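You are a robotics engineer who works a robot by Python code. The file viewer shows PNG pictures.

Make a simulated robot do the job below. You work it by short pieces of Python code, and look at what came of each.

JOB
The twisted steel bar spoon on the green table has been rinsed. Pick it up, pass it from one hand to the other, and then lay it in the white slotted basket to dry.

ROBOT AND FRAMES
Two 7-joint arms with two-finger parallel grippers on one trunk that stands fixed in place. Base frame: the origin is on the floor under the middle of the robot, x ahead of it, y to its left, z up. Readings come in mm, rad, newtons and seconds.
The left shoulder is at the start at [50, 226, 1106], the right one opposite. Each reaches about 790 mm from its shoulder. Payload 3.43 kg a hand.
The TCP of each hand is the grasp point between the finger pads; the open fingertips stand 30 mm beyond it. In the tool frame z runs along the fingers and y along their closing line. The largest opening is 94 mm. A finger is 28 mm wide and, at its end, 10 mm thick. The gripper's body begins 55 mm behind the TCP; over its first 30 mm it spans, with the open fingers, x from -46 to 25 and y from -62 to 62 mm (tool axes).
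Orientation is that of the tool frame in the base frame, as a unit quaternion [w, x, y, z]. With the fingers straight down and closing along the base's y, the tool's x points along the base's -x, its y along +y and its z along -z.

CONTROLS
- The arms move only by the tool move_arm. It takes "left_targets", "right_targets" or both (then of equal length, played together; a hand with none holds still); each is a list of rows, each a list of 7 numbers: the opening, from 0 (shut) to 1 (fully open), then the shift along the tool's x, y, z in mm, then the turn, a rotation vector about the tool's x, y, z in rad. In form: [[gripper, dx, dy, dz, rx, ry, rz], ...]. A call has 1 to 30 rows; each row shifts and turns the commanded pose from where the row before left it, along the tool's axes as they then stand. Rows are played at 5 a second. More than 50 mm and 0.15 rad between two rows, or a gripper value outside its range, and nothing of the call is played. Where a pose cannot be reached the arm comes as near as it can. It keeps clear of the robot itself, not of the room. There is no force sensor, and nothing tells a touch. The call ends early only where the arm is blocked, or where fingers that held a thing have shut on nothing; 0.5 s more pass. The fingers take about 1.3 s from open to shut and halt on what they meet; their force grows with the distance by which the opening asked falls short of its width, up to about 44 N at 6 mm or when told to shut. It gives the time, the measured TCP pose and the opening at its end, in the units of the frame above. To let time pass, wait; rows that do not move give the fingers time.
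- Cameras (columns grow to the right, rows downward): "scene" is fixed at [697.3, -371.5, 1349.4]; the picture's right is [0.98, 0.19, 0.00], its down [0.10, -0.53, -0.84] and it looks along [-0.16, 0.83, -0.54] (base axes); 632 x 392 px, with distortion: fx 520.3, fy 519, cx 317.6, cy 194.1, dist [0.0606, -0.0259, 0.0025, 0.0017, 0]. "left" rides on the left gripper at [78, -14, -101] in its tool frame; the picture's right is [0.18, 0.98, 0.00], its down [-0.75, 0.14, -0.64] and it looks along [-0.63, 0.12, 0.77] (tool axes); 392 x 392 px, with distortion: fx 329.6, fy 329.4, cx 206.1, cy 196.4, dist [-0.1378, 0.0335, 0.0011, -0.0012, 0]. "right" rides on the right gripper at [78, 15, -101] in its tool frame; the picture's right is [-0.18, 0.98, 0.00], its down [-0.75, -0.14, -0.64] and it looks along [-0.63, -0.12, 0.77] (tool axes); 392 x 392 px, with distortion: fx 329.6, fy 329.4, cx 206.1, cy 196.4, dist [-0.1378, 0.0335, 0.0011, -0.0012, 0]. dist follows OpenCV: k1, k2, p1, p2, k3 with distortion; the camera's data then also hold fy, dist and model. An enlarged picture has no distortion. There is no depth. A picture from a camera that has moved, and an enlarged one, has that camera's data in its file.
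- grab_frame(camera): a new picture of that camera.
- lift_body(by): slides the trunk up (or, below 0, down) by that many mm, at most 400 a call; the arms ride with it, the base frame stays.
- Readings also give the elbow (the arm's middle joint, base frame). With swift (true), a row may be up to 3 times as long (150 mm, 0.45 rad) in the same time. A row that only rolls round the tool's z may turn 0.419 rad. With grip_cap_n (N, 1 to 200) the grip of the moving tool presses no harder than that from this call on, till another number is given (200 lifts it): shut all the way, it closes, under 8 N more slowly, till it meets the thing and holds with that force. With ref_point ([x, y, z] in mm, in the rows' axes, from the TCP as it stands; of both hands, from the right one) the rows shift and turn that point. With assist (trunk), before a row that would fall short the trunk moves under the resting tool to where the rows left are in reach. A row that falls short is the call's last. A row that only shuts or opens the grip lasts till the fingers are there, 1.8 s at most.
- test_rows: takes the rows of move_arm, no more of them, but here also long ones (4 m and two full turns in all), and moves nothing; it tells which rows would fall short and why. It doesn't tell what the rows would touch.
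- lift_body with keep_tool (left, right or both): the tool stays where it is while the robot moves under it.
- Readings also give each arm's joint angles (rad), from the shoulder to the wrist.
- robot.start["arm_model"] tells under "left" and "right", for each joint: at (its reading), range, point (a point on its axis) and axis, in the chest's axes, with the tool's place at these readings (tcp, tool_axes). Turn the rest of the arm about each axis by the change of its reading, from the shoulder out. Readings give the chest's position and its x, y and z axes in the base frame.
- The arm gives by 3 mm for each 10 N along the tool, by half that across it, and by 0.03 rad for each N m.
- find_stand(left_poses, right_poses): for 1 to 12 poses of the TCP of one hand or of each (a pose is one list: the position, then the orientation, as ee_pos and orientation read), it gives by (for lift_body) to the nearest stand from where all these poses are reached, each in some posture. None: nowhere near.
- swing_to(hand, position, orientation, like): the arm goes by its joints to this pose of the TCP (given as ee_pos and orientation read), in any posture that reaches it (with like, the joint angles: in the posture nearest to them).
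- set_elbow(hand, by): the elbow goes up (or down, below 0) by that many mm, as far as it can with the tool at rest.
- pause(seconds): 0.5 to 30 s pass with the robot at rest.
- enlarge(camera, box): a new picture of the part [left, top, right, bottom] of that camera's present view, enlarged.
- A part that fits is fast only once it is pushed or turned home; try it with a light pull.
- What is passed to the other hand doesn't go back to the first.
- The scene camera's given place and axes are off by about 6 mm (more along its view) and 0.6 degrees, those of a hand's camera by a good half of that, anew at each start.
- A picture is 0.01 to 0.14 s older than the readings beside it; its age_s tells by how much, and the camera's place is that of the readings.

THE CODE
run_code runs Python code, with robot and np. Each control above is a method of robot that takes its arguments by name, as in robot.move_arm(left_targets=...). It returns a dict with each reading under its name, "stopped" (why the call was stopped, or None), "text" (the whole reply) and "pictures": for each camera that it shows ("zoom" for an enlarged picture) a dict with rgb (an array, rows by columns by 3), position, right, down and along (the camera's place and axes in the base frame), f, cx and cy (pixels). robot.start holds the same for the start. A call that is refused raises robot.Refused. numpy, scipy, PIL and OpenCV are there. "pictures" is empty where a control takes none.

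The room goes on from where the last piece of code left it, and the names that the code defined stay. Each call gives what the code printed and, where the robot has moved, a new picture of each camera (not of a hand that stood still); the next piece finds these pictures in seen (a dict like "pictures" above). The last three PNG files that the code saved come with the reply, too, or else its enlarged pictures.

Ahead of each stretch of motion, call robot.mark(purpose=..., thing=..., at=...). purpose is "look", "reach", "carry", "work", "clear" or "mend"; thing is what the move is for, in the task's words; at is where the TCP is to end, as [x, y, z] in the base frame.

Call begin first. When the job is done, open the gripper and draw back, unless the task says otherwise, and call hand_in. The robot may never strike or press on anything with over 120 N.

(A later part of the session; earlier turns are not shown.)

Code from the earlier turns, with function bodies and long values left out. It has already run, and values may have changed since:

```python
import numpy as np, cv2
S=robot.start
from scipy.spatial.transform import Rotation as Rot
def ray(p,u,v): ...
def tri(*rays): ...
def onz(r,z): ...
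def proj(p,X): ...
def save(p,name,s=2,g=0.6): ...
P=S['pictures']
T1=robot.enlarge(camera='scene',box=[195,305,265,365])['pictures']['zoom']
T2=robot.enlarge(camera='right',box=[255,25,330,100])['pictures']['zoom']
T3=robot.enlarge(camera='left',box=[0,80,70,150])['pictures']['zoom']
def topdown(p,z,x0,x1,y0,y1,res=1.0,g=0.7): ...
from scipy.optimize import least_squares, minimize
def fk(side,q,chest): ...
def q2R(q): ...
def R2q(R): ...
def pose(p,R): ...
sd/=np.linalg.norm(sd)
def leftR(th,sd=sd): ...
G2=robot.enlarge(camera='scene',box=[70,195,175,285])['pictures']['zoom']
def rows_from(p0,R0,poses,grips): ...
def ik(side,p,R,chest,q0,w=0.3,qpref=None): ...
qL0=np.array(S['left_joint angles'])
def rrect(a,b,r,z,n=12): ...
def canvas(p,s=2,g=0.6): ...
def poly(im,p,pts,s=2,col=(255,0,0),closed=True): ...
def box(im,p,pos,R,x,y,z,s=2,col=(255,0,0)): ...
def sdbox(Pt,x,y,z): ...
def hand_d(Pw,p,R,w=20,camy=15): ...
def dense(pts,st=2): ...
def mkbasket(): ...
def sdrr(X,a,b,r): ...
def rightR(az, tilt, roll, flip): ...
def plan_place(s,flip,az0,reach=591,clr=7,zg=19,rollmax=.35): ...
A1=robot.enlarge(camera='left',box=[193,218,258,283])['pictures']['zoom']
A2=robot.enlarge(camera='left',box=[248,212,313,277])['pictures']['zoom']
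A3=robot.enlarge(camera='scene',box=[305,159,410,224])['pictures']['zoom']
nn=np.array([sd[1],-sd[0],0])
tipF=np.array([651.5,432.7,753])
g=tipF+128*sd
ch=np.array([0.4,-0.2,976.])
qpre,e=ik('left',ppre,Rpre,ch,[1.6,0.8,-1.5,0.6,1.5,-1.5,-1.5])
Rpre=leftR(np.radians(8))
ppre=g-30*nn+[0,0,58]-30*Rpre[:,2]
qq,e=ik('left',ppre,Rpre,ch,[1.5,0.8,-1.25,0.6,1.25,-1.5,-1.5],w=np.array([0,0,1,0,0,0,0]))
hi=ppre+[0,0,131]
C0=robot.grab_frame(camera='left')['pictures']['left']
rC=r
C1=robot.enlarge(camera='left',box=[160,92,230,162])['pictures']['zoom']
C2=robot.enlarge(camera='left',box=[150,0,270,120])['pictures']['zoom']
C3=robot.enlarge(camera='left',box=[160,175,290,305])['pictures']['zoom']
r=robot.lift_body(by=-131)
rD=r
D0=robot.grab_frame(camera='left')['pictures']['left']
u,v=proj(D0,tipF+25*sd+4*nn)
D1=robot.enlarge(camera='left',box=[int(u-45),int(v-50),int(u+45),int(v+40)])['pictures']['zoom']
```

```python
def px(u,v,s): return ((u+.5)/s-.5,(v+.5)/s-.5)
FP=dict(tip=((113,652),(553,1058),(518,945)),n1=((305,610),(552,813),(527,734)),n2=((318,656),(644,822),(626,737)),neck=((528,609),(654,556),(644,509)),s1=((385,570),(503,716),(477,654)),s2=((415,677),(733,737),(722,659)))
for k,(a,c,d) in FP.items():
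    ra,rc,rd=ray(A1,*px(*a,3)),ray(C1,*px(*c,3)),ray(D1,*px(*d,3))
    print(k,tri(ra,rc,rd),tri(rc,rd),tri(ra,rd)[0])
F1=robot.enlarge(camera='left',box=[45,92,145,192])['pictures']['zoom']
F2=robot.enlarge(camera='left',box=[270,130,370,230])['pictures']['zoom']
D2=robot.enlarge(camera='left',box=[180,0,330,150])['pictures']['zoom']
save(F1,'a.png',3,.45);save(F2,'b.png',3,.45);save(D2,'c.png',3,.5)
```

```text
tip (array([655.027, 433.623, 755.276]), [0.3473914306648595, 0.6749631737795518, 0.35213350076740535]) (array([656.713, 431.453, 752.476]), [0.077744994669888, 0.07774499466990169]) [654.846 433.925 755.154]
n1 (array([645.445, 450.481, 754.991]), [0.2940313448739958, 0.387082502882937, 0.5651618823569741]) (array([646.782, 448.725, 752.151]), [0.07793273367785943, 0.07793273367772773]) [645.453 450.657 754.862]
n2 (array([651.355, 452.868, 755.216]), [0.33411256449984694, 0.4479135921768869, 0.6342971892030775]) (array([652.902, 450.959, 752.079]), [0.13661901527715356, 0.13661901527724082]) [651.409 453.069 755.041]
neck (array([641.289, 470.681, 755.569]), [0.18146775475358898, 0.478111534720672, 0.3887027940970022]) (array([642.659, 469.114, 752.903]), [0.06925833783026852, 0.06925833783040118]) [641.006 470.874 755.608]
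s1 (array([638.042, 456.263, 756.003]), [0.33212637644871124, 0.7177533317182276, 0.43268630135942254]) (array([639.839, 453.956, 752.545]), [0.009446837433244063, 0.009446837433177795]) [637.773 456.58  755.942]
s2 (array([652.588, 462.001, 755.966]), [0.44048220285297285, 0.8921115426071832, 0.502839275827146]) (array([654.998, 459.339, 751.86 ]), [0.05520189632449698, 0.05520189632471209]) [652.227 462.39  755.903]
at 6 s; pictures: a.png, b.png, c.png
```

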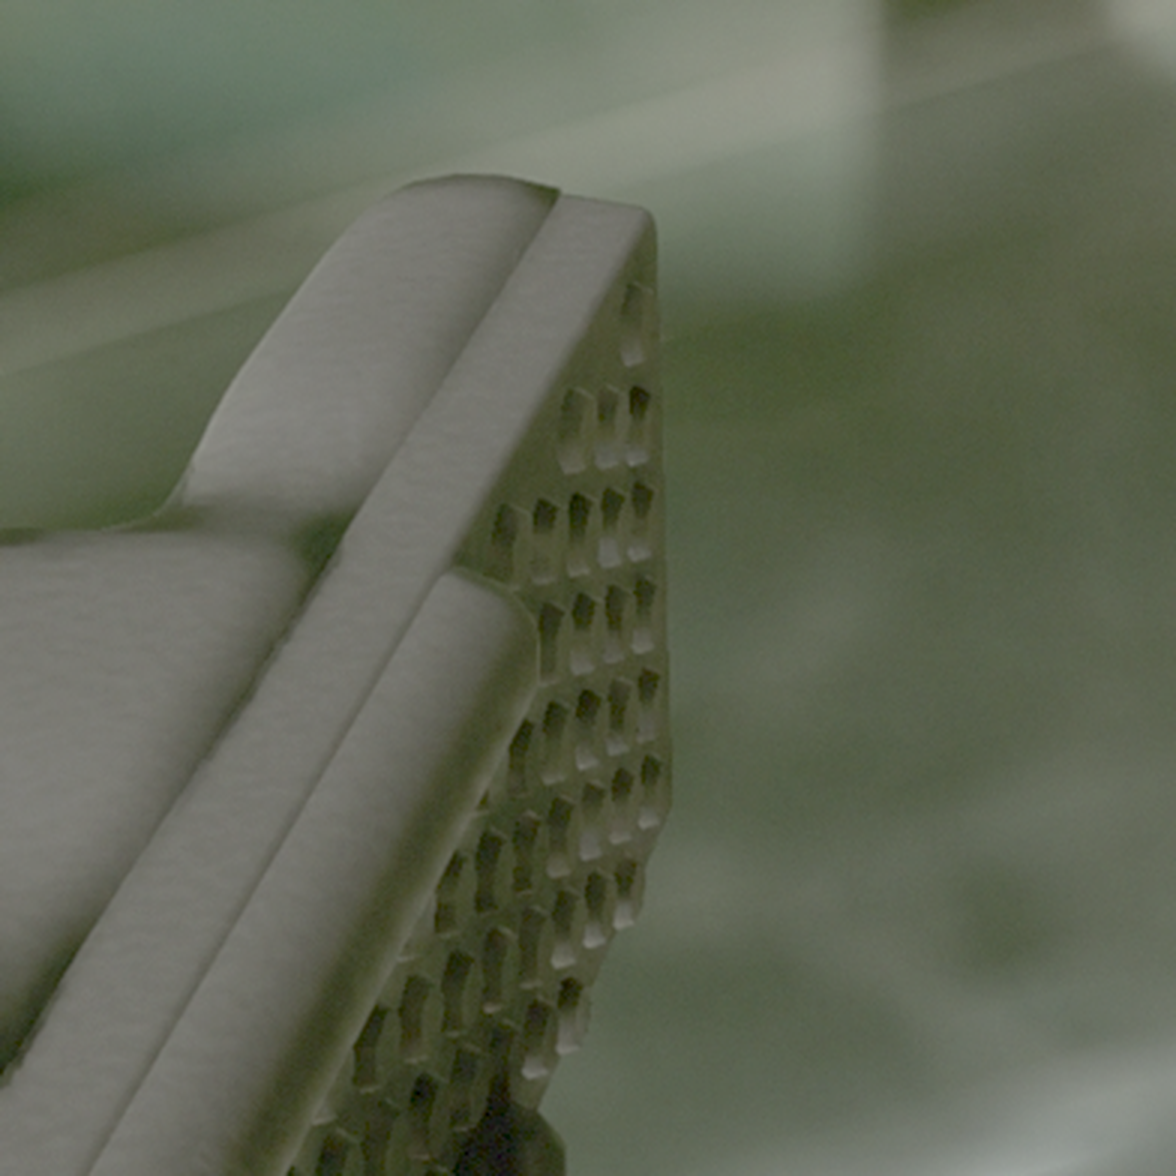

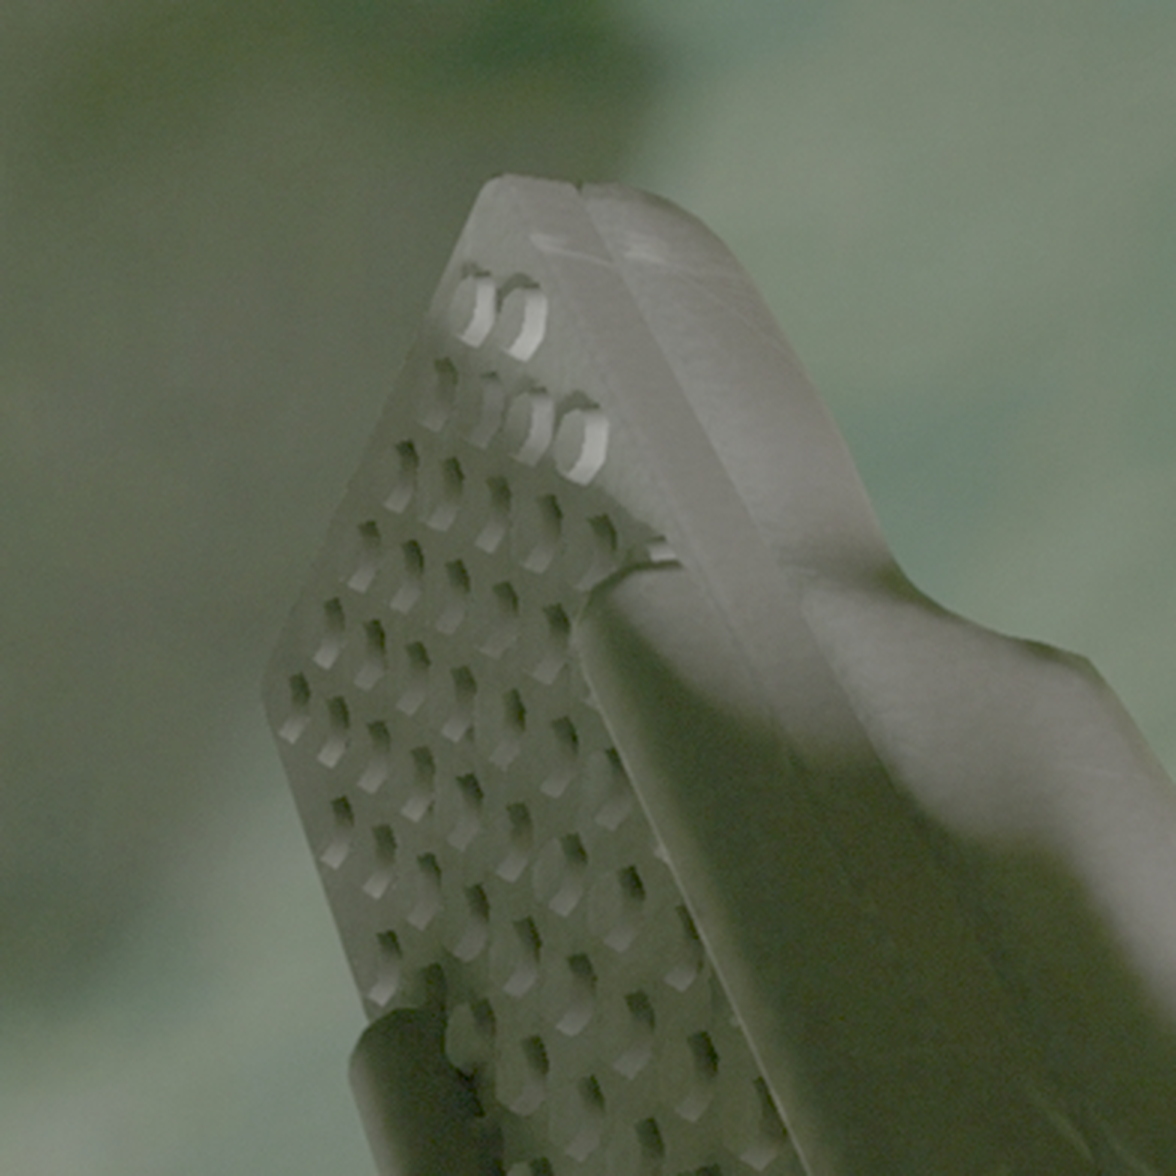

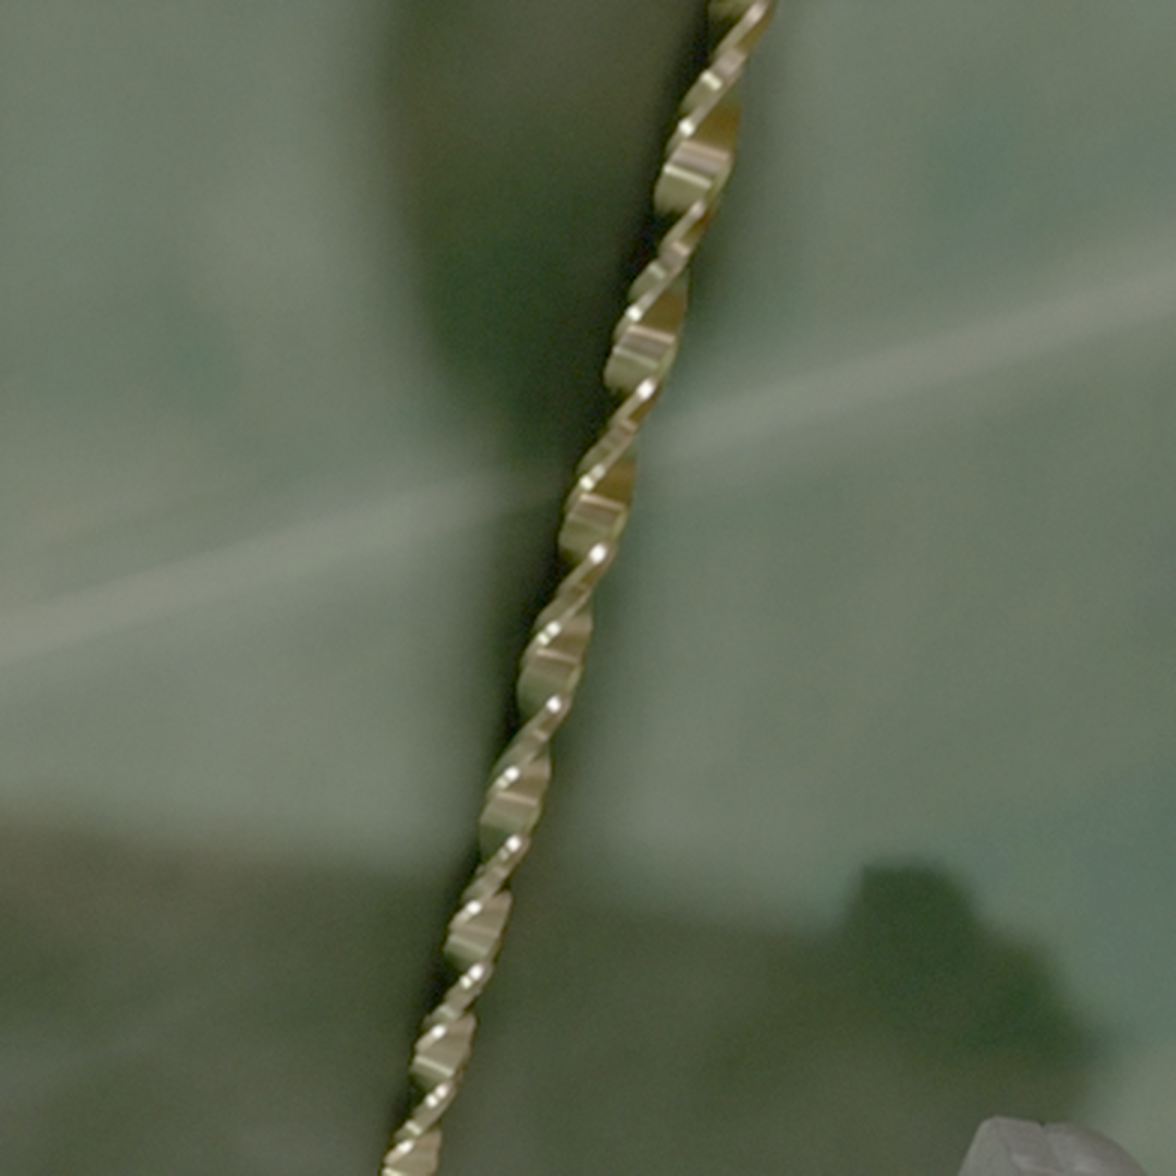

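```python
F3=robot.enlarge(camera='right',box=[45,115,145,215])['pictures']['zoom']
F4=robot.enlarge(camera='right',box=[272,70,372,170])['pictures']['zoom']
D5=robot.enlarge(camera='scene',box=[285,130,390,195])['pictures']['zoom']
save(F3,'a.png',3,.4);save(F4,'b.png',3,.4);save(D5,'c.png',2.5,.5)
```

```text
at 6 s; pictures: a.png, b.png, c.png
```

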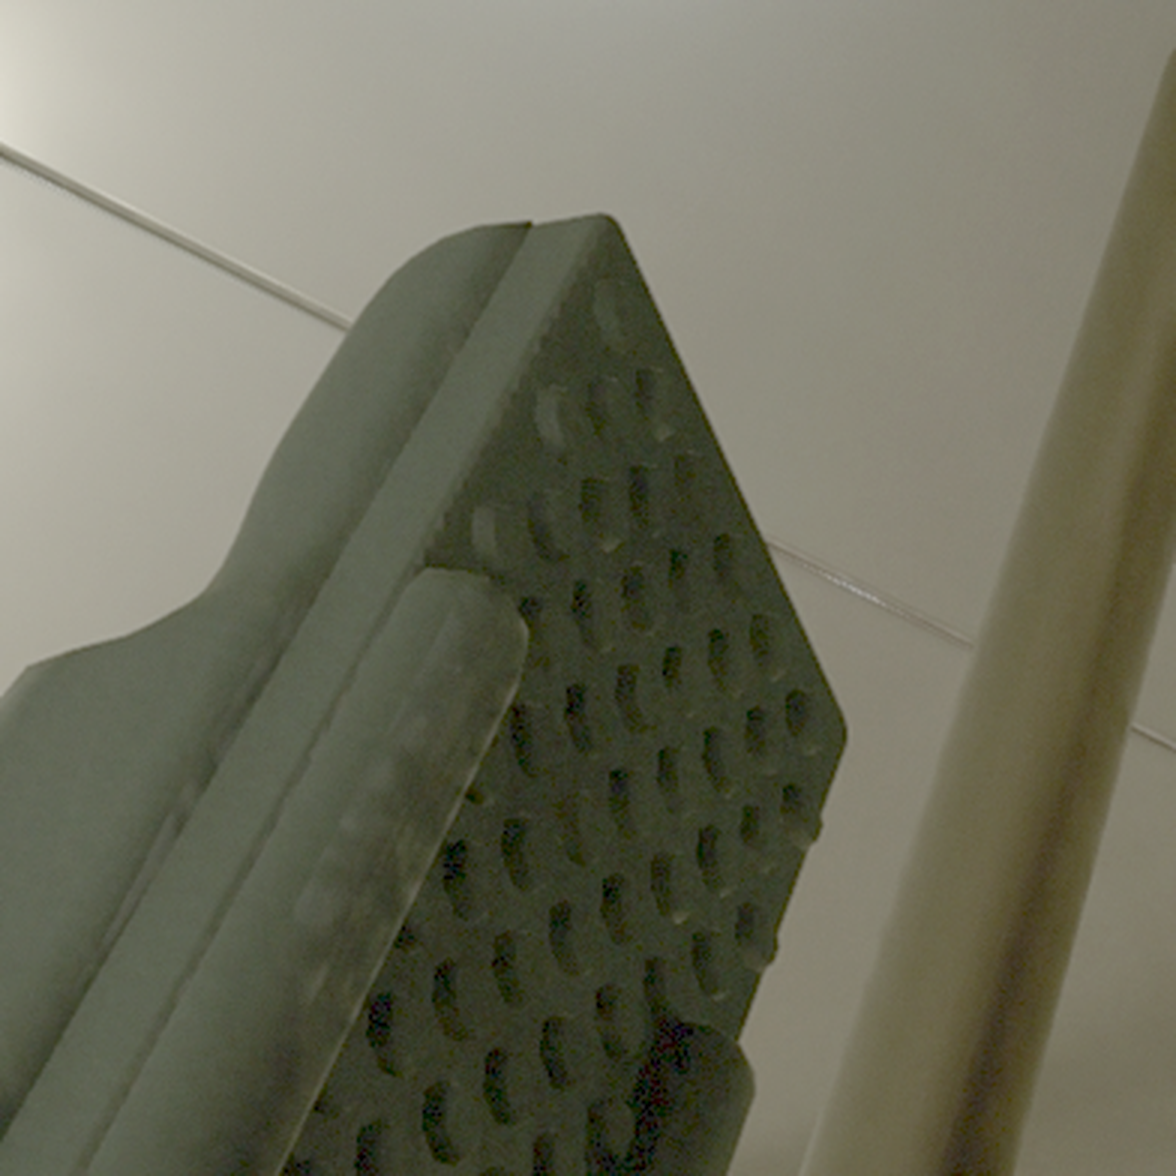

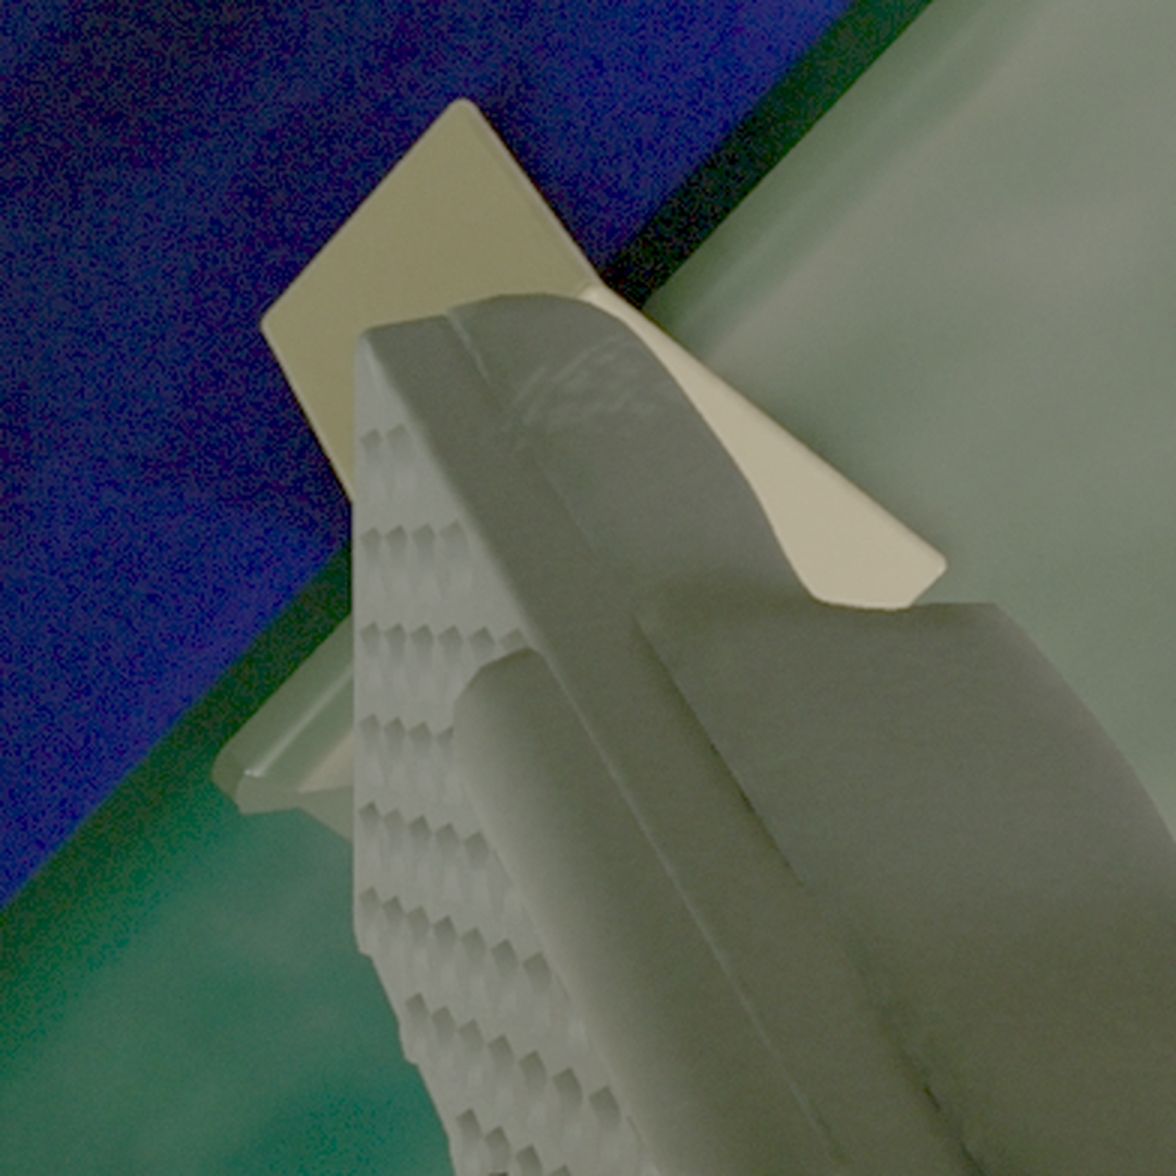

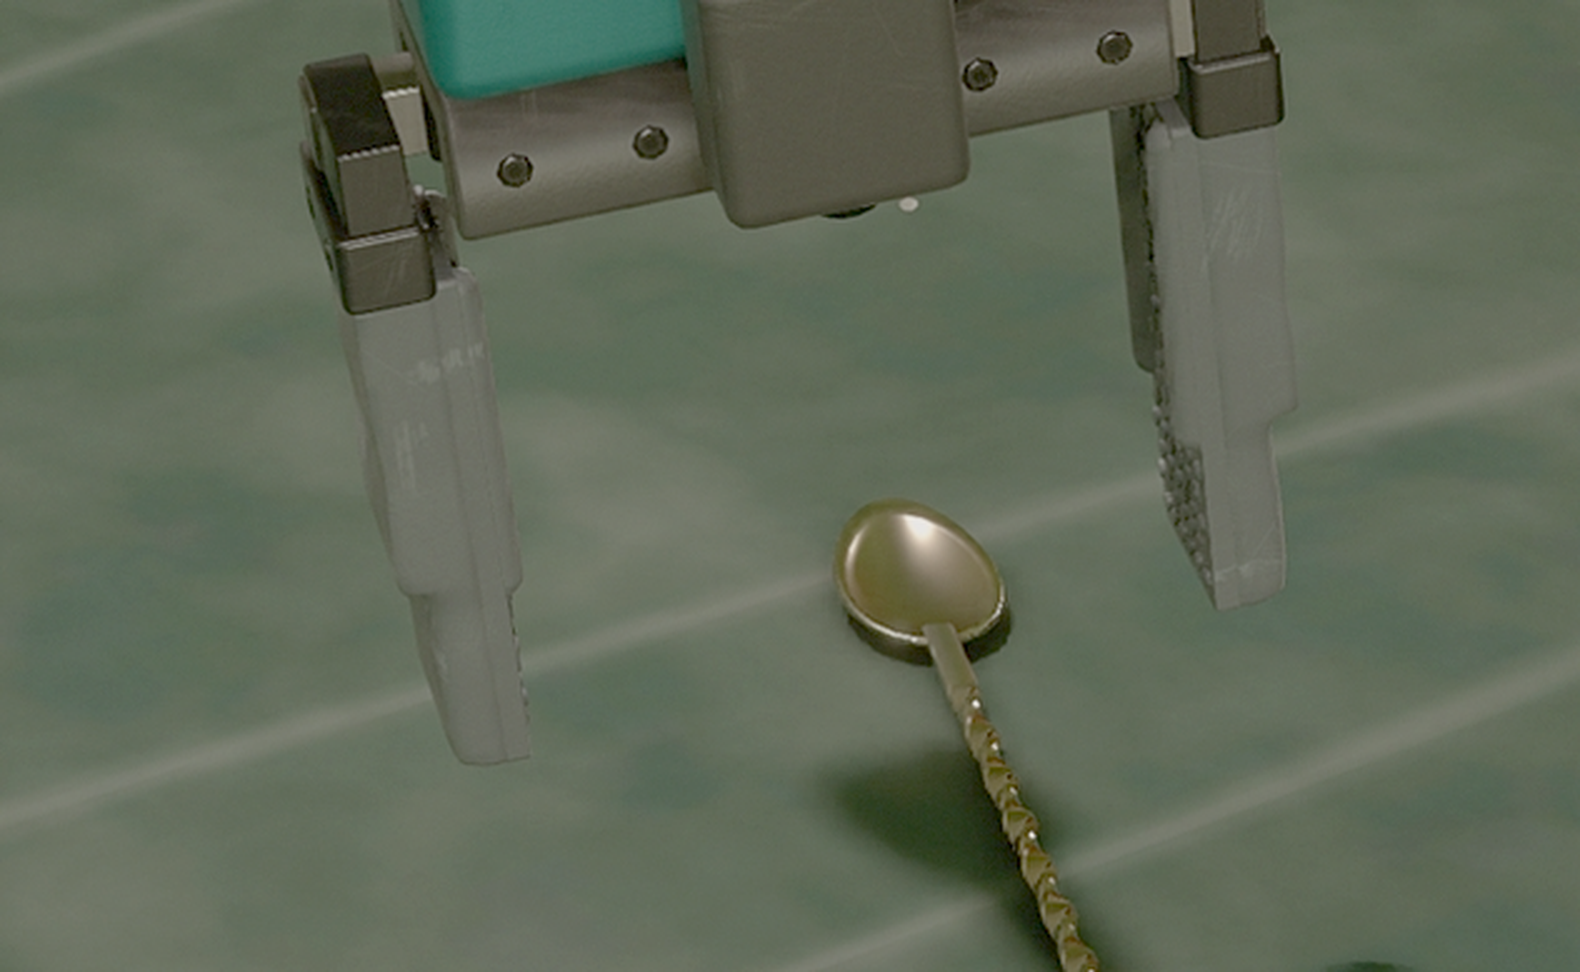

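```python
def camR(p):
    M=np.stack([p['right'],p['down'],p['along']],1);U,_,Vt=np.linalg.svd(M);return U@Vt
# nominal mounts
def mount(side,pairs):
    Rs=[q2R(r[side+'_orientation']).T@camR(p) for p,r in pairs]
    Rm=Rot.from_matrix(Rs).mean().as_matrix()
    ts=[(camR(p)@Rm.T).T@(p['position']-np.array(r[side+'_ee_pos'])) for p,r in pairs]
    print(side,ts);return Rm,np.mean(ts,0)
MT={'left':mount('left',[(P['left'],S),(C0,rC),(D0,rD)]),'right':mount('right',[(P['right'],S),(F3,rD)])}
def tool_of(side,p):
    Rm,t=MT[side];R=camR(p)@Rm.T;return p['position']-R@t,R
def corr(p,e,pe=None):
    q=dict(p);R=camR(p);pos=p['position']+R@e[:3];R=R@Rot.from_rotvec(e[3:]/1000).as_matrix()
    if pe is not None: pos=pos+pe[:3];R=Rot.from_rotvec(pe[3:]/1000).as_matrix()@R
    q.update(position=pos,right=R[:,0],down=R[:,1],along=R[:,2]);return q
OBS=[] # (point, cam, stop, pic, uv, sigma px)
for k,(a,c,d) in FP.items():
    OBS+=[(k,'left','A',A1,px(*a,3),1.5),(k,'left','C',C1,px(*c,3),.7),(k,'left','D',D1,px(*d,3),.7)]
OBS+=[('neck','scene',None,A3,px(942,897,2.5),1),('s1','scene',None,A3,px(909,960,2.5),1.5)]
for k,a,b,c in [('c1',(511,136),(442,321),(198,431)),('c2',(573,220),(343,437),(122,496))]:
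    OBS+=[(k,'scene',None,T1,px(*a,1.5),1.5),(k,'right','rA',T2,px(*b,1.5),1.5),(k,'left','A',T3,px(*c,1.5),1.5)]
OBS+=[('c1','right','rD',F4,px(947,564,3),1.5),('c3','scene',None,T1,px(297,236,1.5),1.5),('c3','right','rA',T2,px(269,179,1.5),1.5),('c3','right','rD',F4,px(594,281,3),2)]
FO=[('left',F1,(1,-1),(655,208),94),('left',F1,(-1,-1),(672,805),94),('left',F2,(1,1),(490,172),94),('left',F2,(-1,1),(259,688),94),
    ('right',F3,(1,-1),(613,211),94.3),('right',F3,(-1,-1),(849,731),94.3),('right',F4,(1,1),(356,331),94.3),('right',F4,(-1,1),(354,930),94.3)]
SF=[('left',D0,D5,(-1,-1),px(530,757,2.5),94),('left',D0,D5,(-1,1),px(1218,611,2.5),94),('right',P['right'],G2,(1,1),px(802,165,2),94.3),('right',P['right'],G2,(-1,1),px(986,186,2),94.3)]
def bundle(verbose=True):
    names=sorted({o[0] for o in OBS});stops=sorted({o[2] for o in OBS if o[2]});cams=['left','right','scene']
    X0=np.array([tri(*[ray(o[3],*o[4]) for o in OBS if o[0]==n])[0] for n in names])
    def un(v):
        E=dict(zip(cams,v[:18].reshape(3,6)));fg=v[18:21];n=21+6*len(stops)
        return E,fg,dict(zip(stops,v[21:n].reshape(-1,6))),dict(zip(names,v[n:].reshape(-1,3)))
    def f(v):
        E,fg,PE,X=un(v);res=[]
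        for n,c,st,pic,uv,sg in OBS: res+=list((proj(corr(pic,E[c],PE.get(st)),X[n])-uv)/sg)
        for c,pic,(sx,sy),uv,w in FO:
            p,R=tool_of(c,pic);res+=list((proj(corr(pic,E[c]),p+R@[sx*fg[0],sy*(w/2+fg[1]),fg[2]])-px(*uv,3))/1.5)
        for c,hp,pic,(sx,sy),uv,w in SF:
            p,R=tool_of(c,hp);res+=list((proj(corr(pic,E['scene']),p+R@[sx*fg[0],sy*(w/2+fg[1]),fg[2]])-uv)/1.5)
        for c in cams: res+=list(E[c]/(np.array([2.2,2.2,2.5,4,4,4])*(1.8 if c=='scene' else 1)))
        for st in stops: res+=list(PE[st]/np.array([.3,.3,.3,.8,.8,.8]))
        res+=list((fg-[13.5,.8,30])/[1,.7,.3])
        return np.array(res)
    s=least_squares(f,np.r_[np.zeros(18),13.5,.8,30,np.zeros(6*len(stops)),X0.ravel()])
    sig=np.sqrt(np.diag(np.linalg.inv(s.jac.T@s.jac)))
    E,fg,PE,X=un(s.x);Es,_,_,Xs=un(sig)
    if verbose:
        print('cost',2*s.cost,'dof',len(s.fun)-len(s.x),'max',np.abs(s.fun).max(),np.abs(s.fun).argmax());print(fg)
        for c in cams:print(c,E[c],Es[c])
        for st in stops:print(st,PE[st])
        for n in names:print(n,X[n],Xs[n])
    return E,fg,PE,X
E,fg,PE,X=bundle()
```

```text
left [array([  78.479,  -14.757, -100.508]), array([ 78.578, -14.708, -99.636]), array([  77.553,  -14.923, -100.691])]
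right [array([  78.32 ,   16.045, -100.925]), array([ 77.381,  14.654, -99.437])]
cost 35.44626302268769 dof 57 max 1.9975294637445369 91
[13.739  0.71  30.068]
left [ 1.047 -1.344  0.526  1.283 -1.842  2.3  ] [0.297 0.349 0.625 1.622 1.582 1.46 ]
right [ 1.728  4.395 -3.582 -0.746 -3.429 -2.923] [0.452 0.439 0.673 2.394 2.541 1.632]
scene [-0.306 -1.583 -2.881 -2.541  6.043  3.239] [2.125 1.784 1.877 1.903 2.167 2.853]
A [ 0.055  0.031 -0.012  0.207 -0.187 -0.103]
C [-0.128  0.073 -0.102  0.263  0.387  0.076]
D [-0.04  -0.023  0.017 -0.039  0.026 -0.187]
rA [-0.153 -0.105 -0.072 -0.315  0.469 -0.035]
rD [ 0.268  0.059  0.15   0.184 -0.583 -0.111]
c1 [464.919 169.6   751.404] [0.487 0.462 0.789]
c2 [480.26  154.339 751.763] [0.517 0.491 0.812]
c3 [438.951 143.573 751.19 ] [0.498 0.511 0.941]
n1 [646.042 450.828 751.908] [0.395 0.461 0.718]
n2 [652.045 453.149 752.011] [0.404 0.463 0.723]
neck [641.927 471.149 752.736] [0.328 0.386 0.564]
s1 [638.916 456.346 752.725] [0.342 0.407 0.6  ]
s2 [653.715 461.942 752.505] [0.408 0.457 0.725]
tip [655.798 433.705 752.254] [0.409 0.478 0.727]
at 6 s; pictures: none, as the robot has not moved
```

```python
cA1=corr(A1,E['left'],PE['A']);cA2=corr(A2,E['left'],PE['A']);cD2=corr(D2,E['left'],PE['D']);cD1=corr(D1,E['left'],PE['D']);cA3=corr(A3,E['scene'])
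def plane(r1,r2):
    n=np.cross(r1[1],r2[1]);n/=np.linalg.norm(n);return n,n@r1[0]
def hit(r,pl): return r[0]+r[1]*(pl[1]-pl[0]@r[0])/(pl[0]@r[1])
pl=plane(ray(cD1,*px(644,509,3)),ray(cD2,*px(697,165,3)))
for pic,uv in [(cA1,(820,572)),(cA1,(1085,541)),(cA2,(95,642)),(cA2,(360,611)),(cA2,(625,582)),(cA2,(893,553))]:
    print(hit(ray(pic,*px(*uv,3)),pl))
for uv in [(697,165),(597,515),(513,805),(442,1055)]: print('top',onz(ray(cD2,*px(*uv,3)),752))
print('w',np.linalg.norm(onz(ray(cD2,*px(658,185,3)),752)-onz(ray(cD2,*px(722,202,3)),752)), np.linalg.norm(onz(ray(cD1,*px(607,507,3)),752)-onz(ray(cD1,*px(683,511,3)),752)))
for uv in [(595,65),(637,190),(537,135),(706,150)]: print('bowl',onz(ray(cA3,*px(*uv,2.5)),754))
a=X['neck'].copy();b=onz(ray(cD2,*px(697,165,3)),752);a[2]=752
sd=(b-a)/np.linalg.norm(b-a);nn=np.array([sd[1],-sd[0],0]);tipF=a+sd*((X['tip']-a)@sd);print(sd,tipF)
shL=np.array(rD['chest position'])+[50,225.6,0]
for s_ in (60,100,115,130):print(s_,np.linalg.norm((tipF+s_*sd-shL)[:2]))
pL,RL=tool_of('left',D0);print(pL,rD['left_ee_pos'],fk('left',rD['left_joint angles'],np.array(rD['chest position']))[0],np.linalg.norm(pL-190*RL[:,2]-shL),ppre)
for e_,th in [(41,4),(41,3),(41,2.5),(41,2),(41,1),(44,1.5),(48,0),(50,0),(52,0),(55,0)]:
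    R=leftR(np.radians(th),sd);p=tipF+122*sd-e_*nn+[0,0,-2]-30*R[:,2]
    r=robot.test_rows(left_targets=rows_from(pL,RL,[(p,R)],[1]))
    print(e_,th,round(np.linalg.norm(p-190*R[:,2]-shL),1),r['text'][:200])
```

```text
[632.695 496.808 751.831]
[624.118 519.966 751.782]
[624.075 519.695 752.15 ]
[615.409 543.096 752.098]
[606.728 566.163 752.4  ]
[598.033 589.211 752.76 ]
top [593.393 602.509 752.   ]
top [602.096 579.084 752.   ]
top [610.526 556.104 752.   ]
top [619.112 533.089 752.   ]
w 5.17743817272843 4.792175875147671
bowl [565.444 682.889 754.   ]
bowl [577.149 645.671 754.   ]
bowl [559.723 659.497 754.   ]
bowl [585.925 659.683 754.   ]
[-0.347  0.938  0.   ] [655.766 433.693 752.   ]
60 643.5928668415613
100 647.7185770864374
115 649.8939886034925
130 652.4071104326147
[574.16  539.927 842.291] [574.1, 540.6, 841.9] [573.824 537.806 841.598] 589.1425514377355 [574.116 540.234 840.708]
41 4 595.6 every row is in reach
41 3 599.4 every row is in reach
41 2.5 601.2 every row is in reach
41 2 603.1 every row is in reach
41 1 606.9 left hand would fall short: row 1 (row 1: the arm is stretched; short by 14.0 mm and 0.035 rad; no clear posture reaches the last pose from here; it does with the tool turned by [0.087, -0.244, 0.0] r
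44 1.5 602.1 every row is in reach
48 0 603.8 left hand would fall short: row 1 (row 1: the arm is stretched; short by 5.0 mm and 0.017 rad; no clear posture reaches the last pose from here; it does with the tool turned by [0.087, -0.244, 0.0] ra
50 0 601.8 every row is in reach
52 0 599.9 every row is in reach
55 0 596.9 every row is in reach
at 6 s; pictures: scene
```

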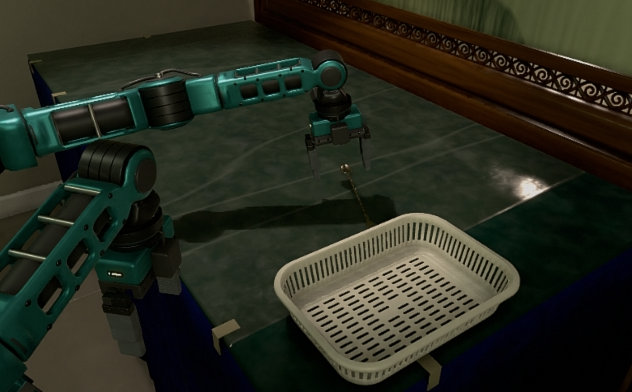

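```python
from scipy.ndimage import gaussian_filter1d, map_coordinates
def sample(p,Xw):
    Q=Xw-p['position'];z=Q@p['along']
    u=p['cx']+p['f']*(Q@p['right'])/z;v=p['cy']+p['f']*(Q@p['down'])/z
    return map_coordinates(p['rgb'].astype(float)[...,0],[v,u],order=1,cval=np.nan)
l1=onz(ray(cD2,*px(250,555,3)),749);l2=onz(ray(cD2,*px(950,345,3)),749);ld=(l2-l1)/np.linalg.norm(l2-l1);ln=np.array([-ld[1],ld[0],0]);print(l1,l2)
cC2=corr(C2,E['left'],PE['C'])
for c0 in (l1+3*ld,l2-3*ld):
  rows=[]
  for nm,pic in [('A',cA2),('C',cC2),('D',cD2),('S',cA3)]:
    t=np.arange(-10,10,.1);a=np.arange(-5,5,.25)
    prof=np.nanmean(sample(pic,c0+t[:,None,None]*ln+a[None,:,None]*ld),1)
    ok=~np.isnan(prof);t=t[ok];prof=prof[ok]
    if len(t)<80: print(nm,'n/a');continue
    s_=least_squares(lambda v:v[0]+v[1]*t+v[2]*np.exp(-(t-v[3])**2/2/v[4]**2)-prof,[prof.min(),0,10,t[prof.argmax()],1.5])
    d=c0-pic['position'];k=(d@ln)/d[2];print(nm,s_.x[2:],'slope',round(k,3),len(t));rows.append((k,s_.x[3]))
  rows=np.array(rows);sol=np.linalg.lstsq(np.c_[np.ones(len(rows)),-rows[:,0]],rows[:,1],rcond=None)[0];print('z',749+sol[1])
```

```text
[580.136 562.391 749.   ] [620.585 602.886 749.   ]
A [20.    -1.3    2.395] slope 0.301 200
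C [17.071 -0.449  1.635] slope 0.225 200
D [19.465 -1.125  2.392] slope 0.379 200
S [22.231 -0.536  3.007] slope -1.233 200
z 749.3021763797428
A [18.814 -0.838  2.262] slope 0.301 200
code19:13: RuntimeWarning: Mean of empty slice
  prof=np.nanmean(sample(pic,c0+t[:,None,None]*ln+a[None,:,None]*ld),1)
C [2016.714   14.126  -19.564] slope 0.225 123
D [20.899 -0.761  2.416] slope 0.379 200
S [19.009  0.31   2.654] slope -1.233 200
z 747.1389474734145
at 6 s; pictures: none, as the robot has not moved
```

```python
from scipy.spatial.transform import Slerp
ZT=749.3
def lR(th,phi):
    return leftR(th,sd)@Rot.from_rotvec([0,phi,0]).as_matrix()
def lpose(s0,e,phi,clear,reach=598,w=94,th=None):
    def mk(th):
        R=lR(th,phi);c=tipF+s0*sd-e*nn
        low=min((R@np.array([a,b,0]))[2] for a in(-13.7,13.7) for b in(-w/2-9,w/2+9))
        c[2]=ZT+clear-low;return c-30*R[:,2],R
    if th is None:
        from scipy.optimize import brentq
        th=brentq(lambda t:np.linalg.norm(mk(t)[0]-190*mk(t)[1][:,2]-shL)-reach,-.2,.4)
    return mk(th)
def report(p,R,w=94):
    for nm,y in (('near outer',-w/2-9),('near inner',-w/2),('far inner',w/2)):
        print(nm,[np.round([(Q-tipF)@sd,(Q-tipF)@nn,Q[2]-ZT],1) for Q in [p+R@np.array([x,y,30]) for x in(-13.7,13.7)]])
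    print('wrist',np.linalg.norm(p-190*R[:,2]-shL).round(1),'z axis',R[:,2])
def interp(a,b,ts):
    sl=Slerp([0,1],Rot.from_matrix([a[1],b[1]]))
    return [(a[0]+(b[0]-a[0])*t,sl(t).as_matrix()) for t in ts]
def ease(n): 
    t=np.arange(1,n+1)/n;return .5*t+.5*(3*t**2-2*t**3)
hov=lpose(124,41.5,np.radians(6),8,597.5);report(*hov)
cmdL=(np.array([574.1,540.2,841.9]),Rpre)
ps=interp(cmdL,hov,ease(5));rows=rows_from(*cmdL,ps,[1]*5)
t=robot.test_rows(left_targets=rows);print(t['text'])
if t['text'].startswith('every'):
    robot.mark(purpose='reach',thing='twisted steel bar spoon',at=[float(v) for v in hov[0]])
    r=robot.move_arm(left_targets=rows);rH=r;cmdL=hov;print(r['text'])
    H0=robot.grab_frame(camera='left')['pictures']['left'];print(tool_of('left',H0)[0],hov[0]);report(*tool_of('left',H0))
    H1=robot.enlarge(camera='left',box=[240,110,390,260])['pictures']['zoom']
    H2=robot.enlarge(camera='scene',box=[285,155,390,220])['pictures']['zoom']
    H3=robot.enlarge(camera='left',box=[242,0,392,150])['pictures']['zoom']
    save(H1,'a.png',3,.5);save(H2,'b.png',2.5,.5);save(H3,'c.png',3,.5)
```

```text
near outer [array([110.4, -97.4,   8. ]), array([137.6, -97.5,  10.9])]
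near inner [array([110.4, -88.4,   8.4]), array([137.6, -88.5,  11.2])]
far inner [array([110.4,   5.5,  12.4]), array([137.6,   5.4,  15.3])]
wrist 597.5 z axis [ 0.004  0.113 -0.994]
every row is in reach
t: 7.0
left_ee_pos: [574.8, 532.2, 788.1]
left_orientation: [-0.03, 0.57, 0.82, 0.047]
left_width: 94.0
left_joint angles: [1.52, 0.654, -1.297, 0.326, 1.223, -1.569, -1.557]
left_elbow: [304.5, 394.2, 969.8]
right_ee_pos: [407.2, 56.2, 882.7]
right_orientation: [0.0, 0.0, 1.0, -0.001]
right_width: 94.3
right_joint angles: [1.621, 0.056, -1.318, 1.501, -1.536, 1.829, -1.684]
right_elbow: [353.6, -221.2, 997.6]
left joints allow a turn about the tool's z of: [1.396, -4.538]
trunk travel left (down, up): [-2.0, 264.0]
chest position: [-1.0, -1.8, 977.5]
chest axes: [[1.0, 0.0, 0.0], [0.0, 1.0, -0.0001], [0.0, 0.0001, 1.0]]
[574.026 532.247 788.465] [573.752 532.241 790.936]
near outer [array([110.2, -97.2,   5.6]), array([137.5, -97.3,   8.4])]
near inner [array([110.2, -88.2,   6. ]), array([137.5, -88.3,   8.8])]
far inner [array([110.2,   5.8,   9.9]), array([137.5,   5.6,  12.7])]
wrist 597.9 z axis [ 0.004  0.111 -0.994]
at 7 s; pictures: scene, left, a.png, b.png, c.png
```

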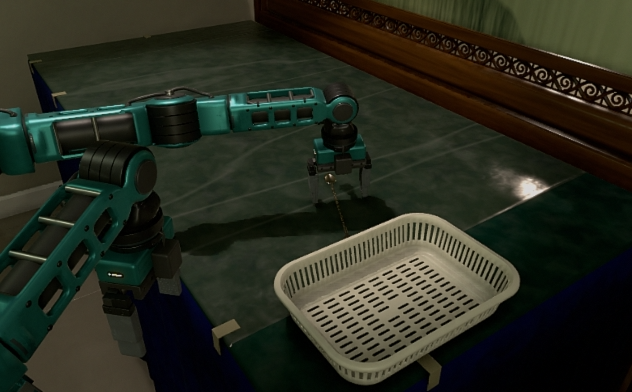

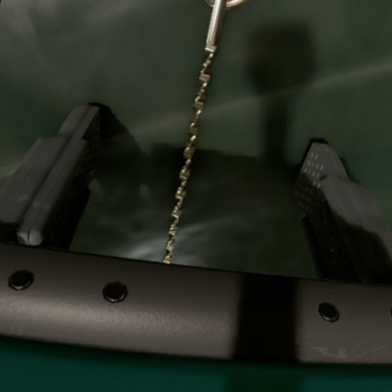

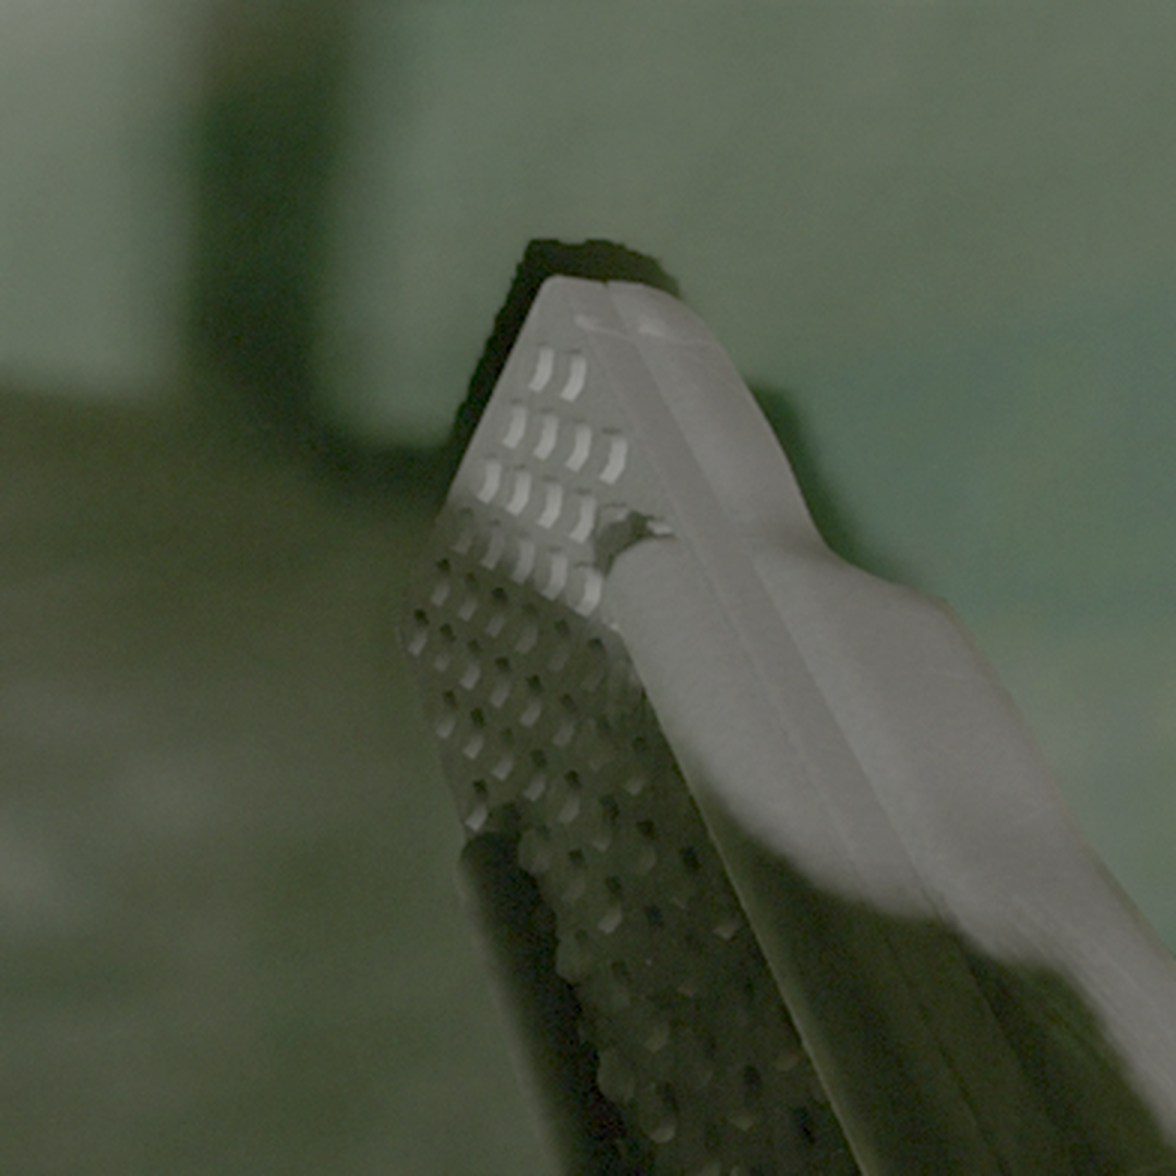

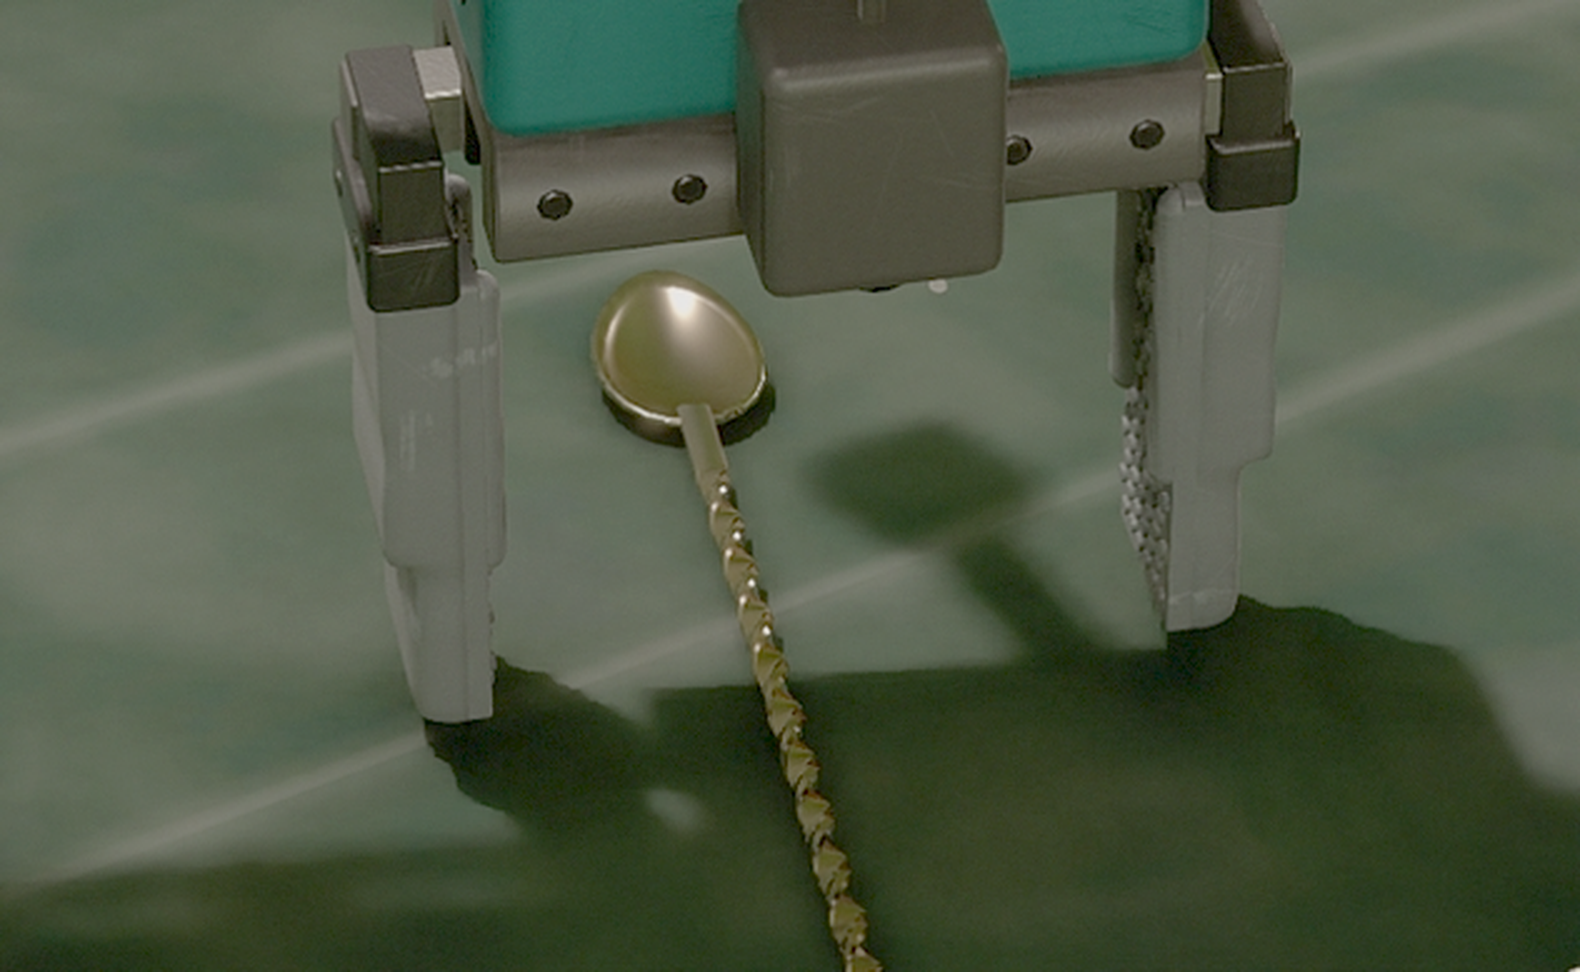

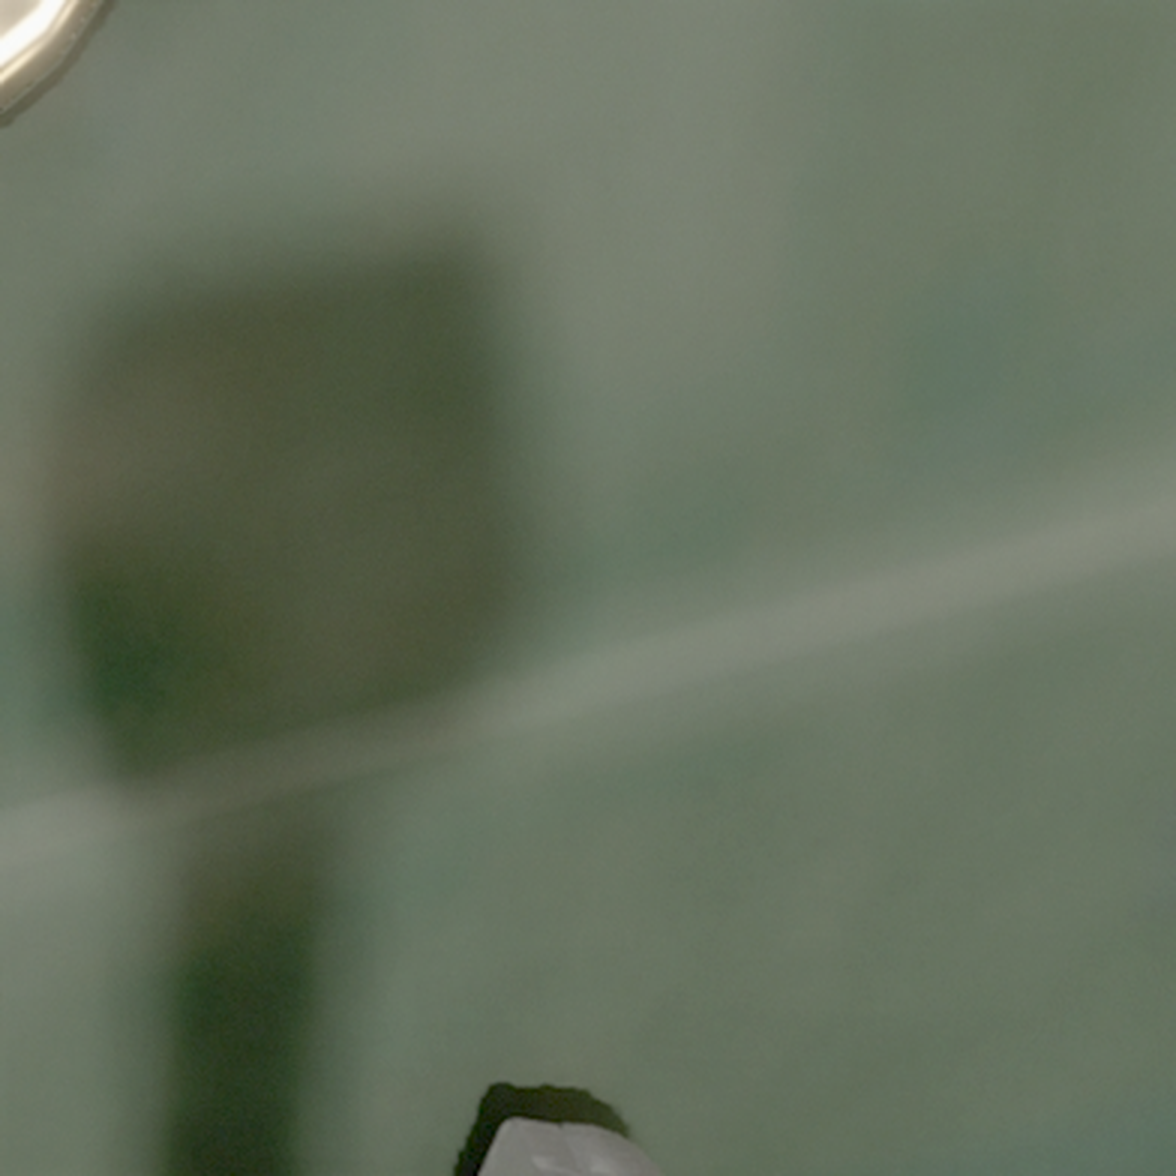

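```python
H4=robot.enlarge(camera='left',box=[130,0,270,140])['pictures']['zoom']
H5=robot.enlarge(camera='left',box=[110,130,250,270])['pictures']['zoom']
H6=robot.enlarge(camera='scene',box=[275,165,405,245])['pictures']['zoom']
save(H4,'a.png',3,.5);save(H5,'b.png',3,.5);save(H6,'c.png',2.5,.5)
```

```text
at 7 s; pictures: a.png, b.png, c.png
```

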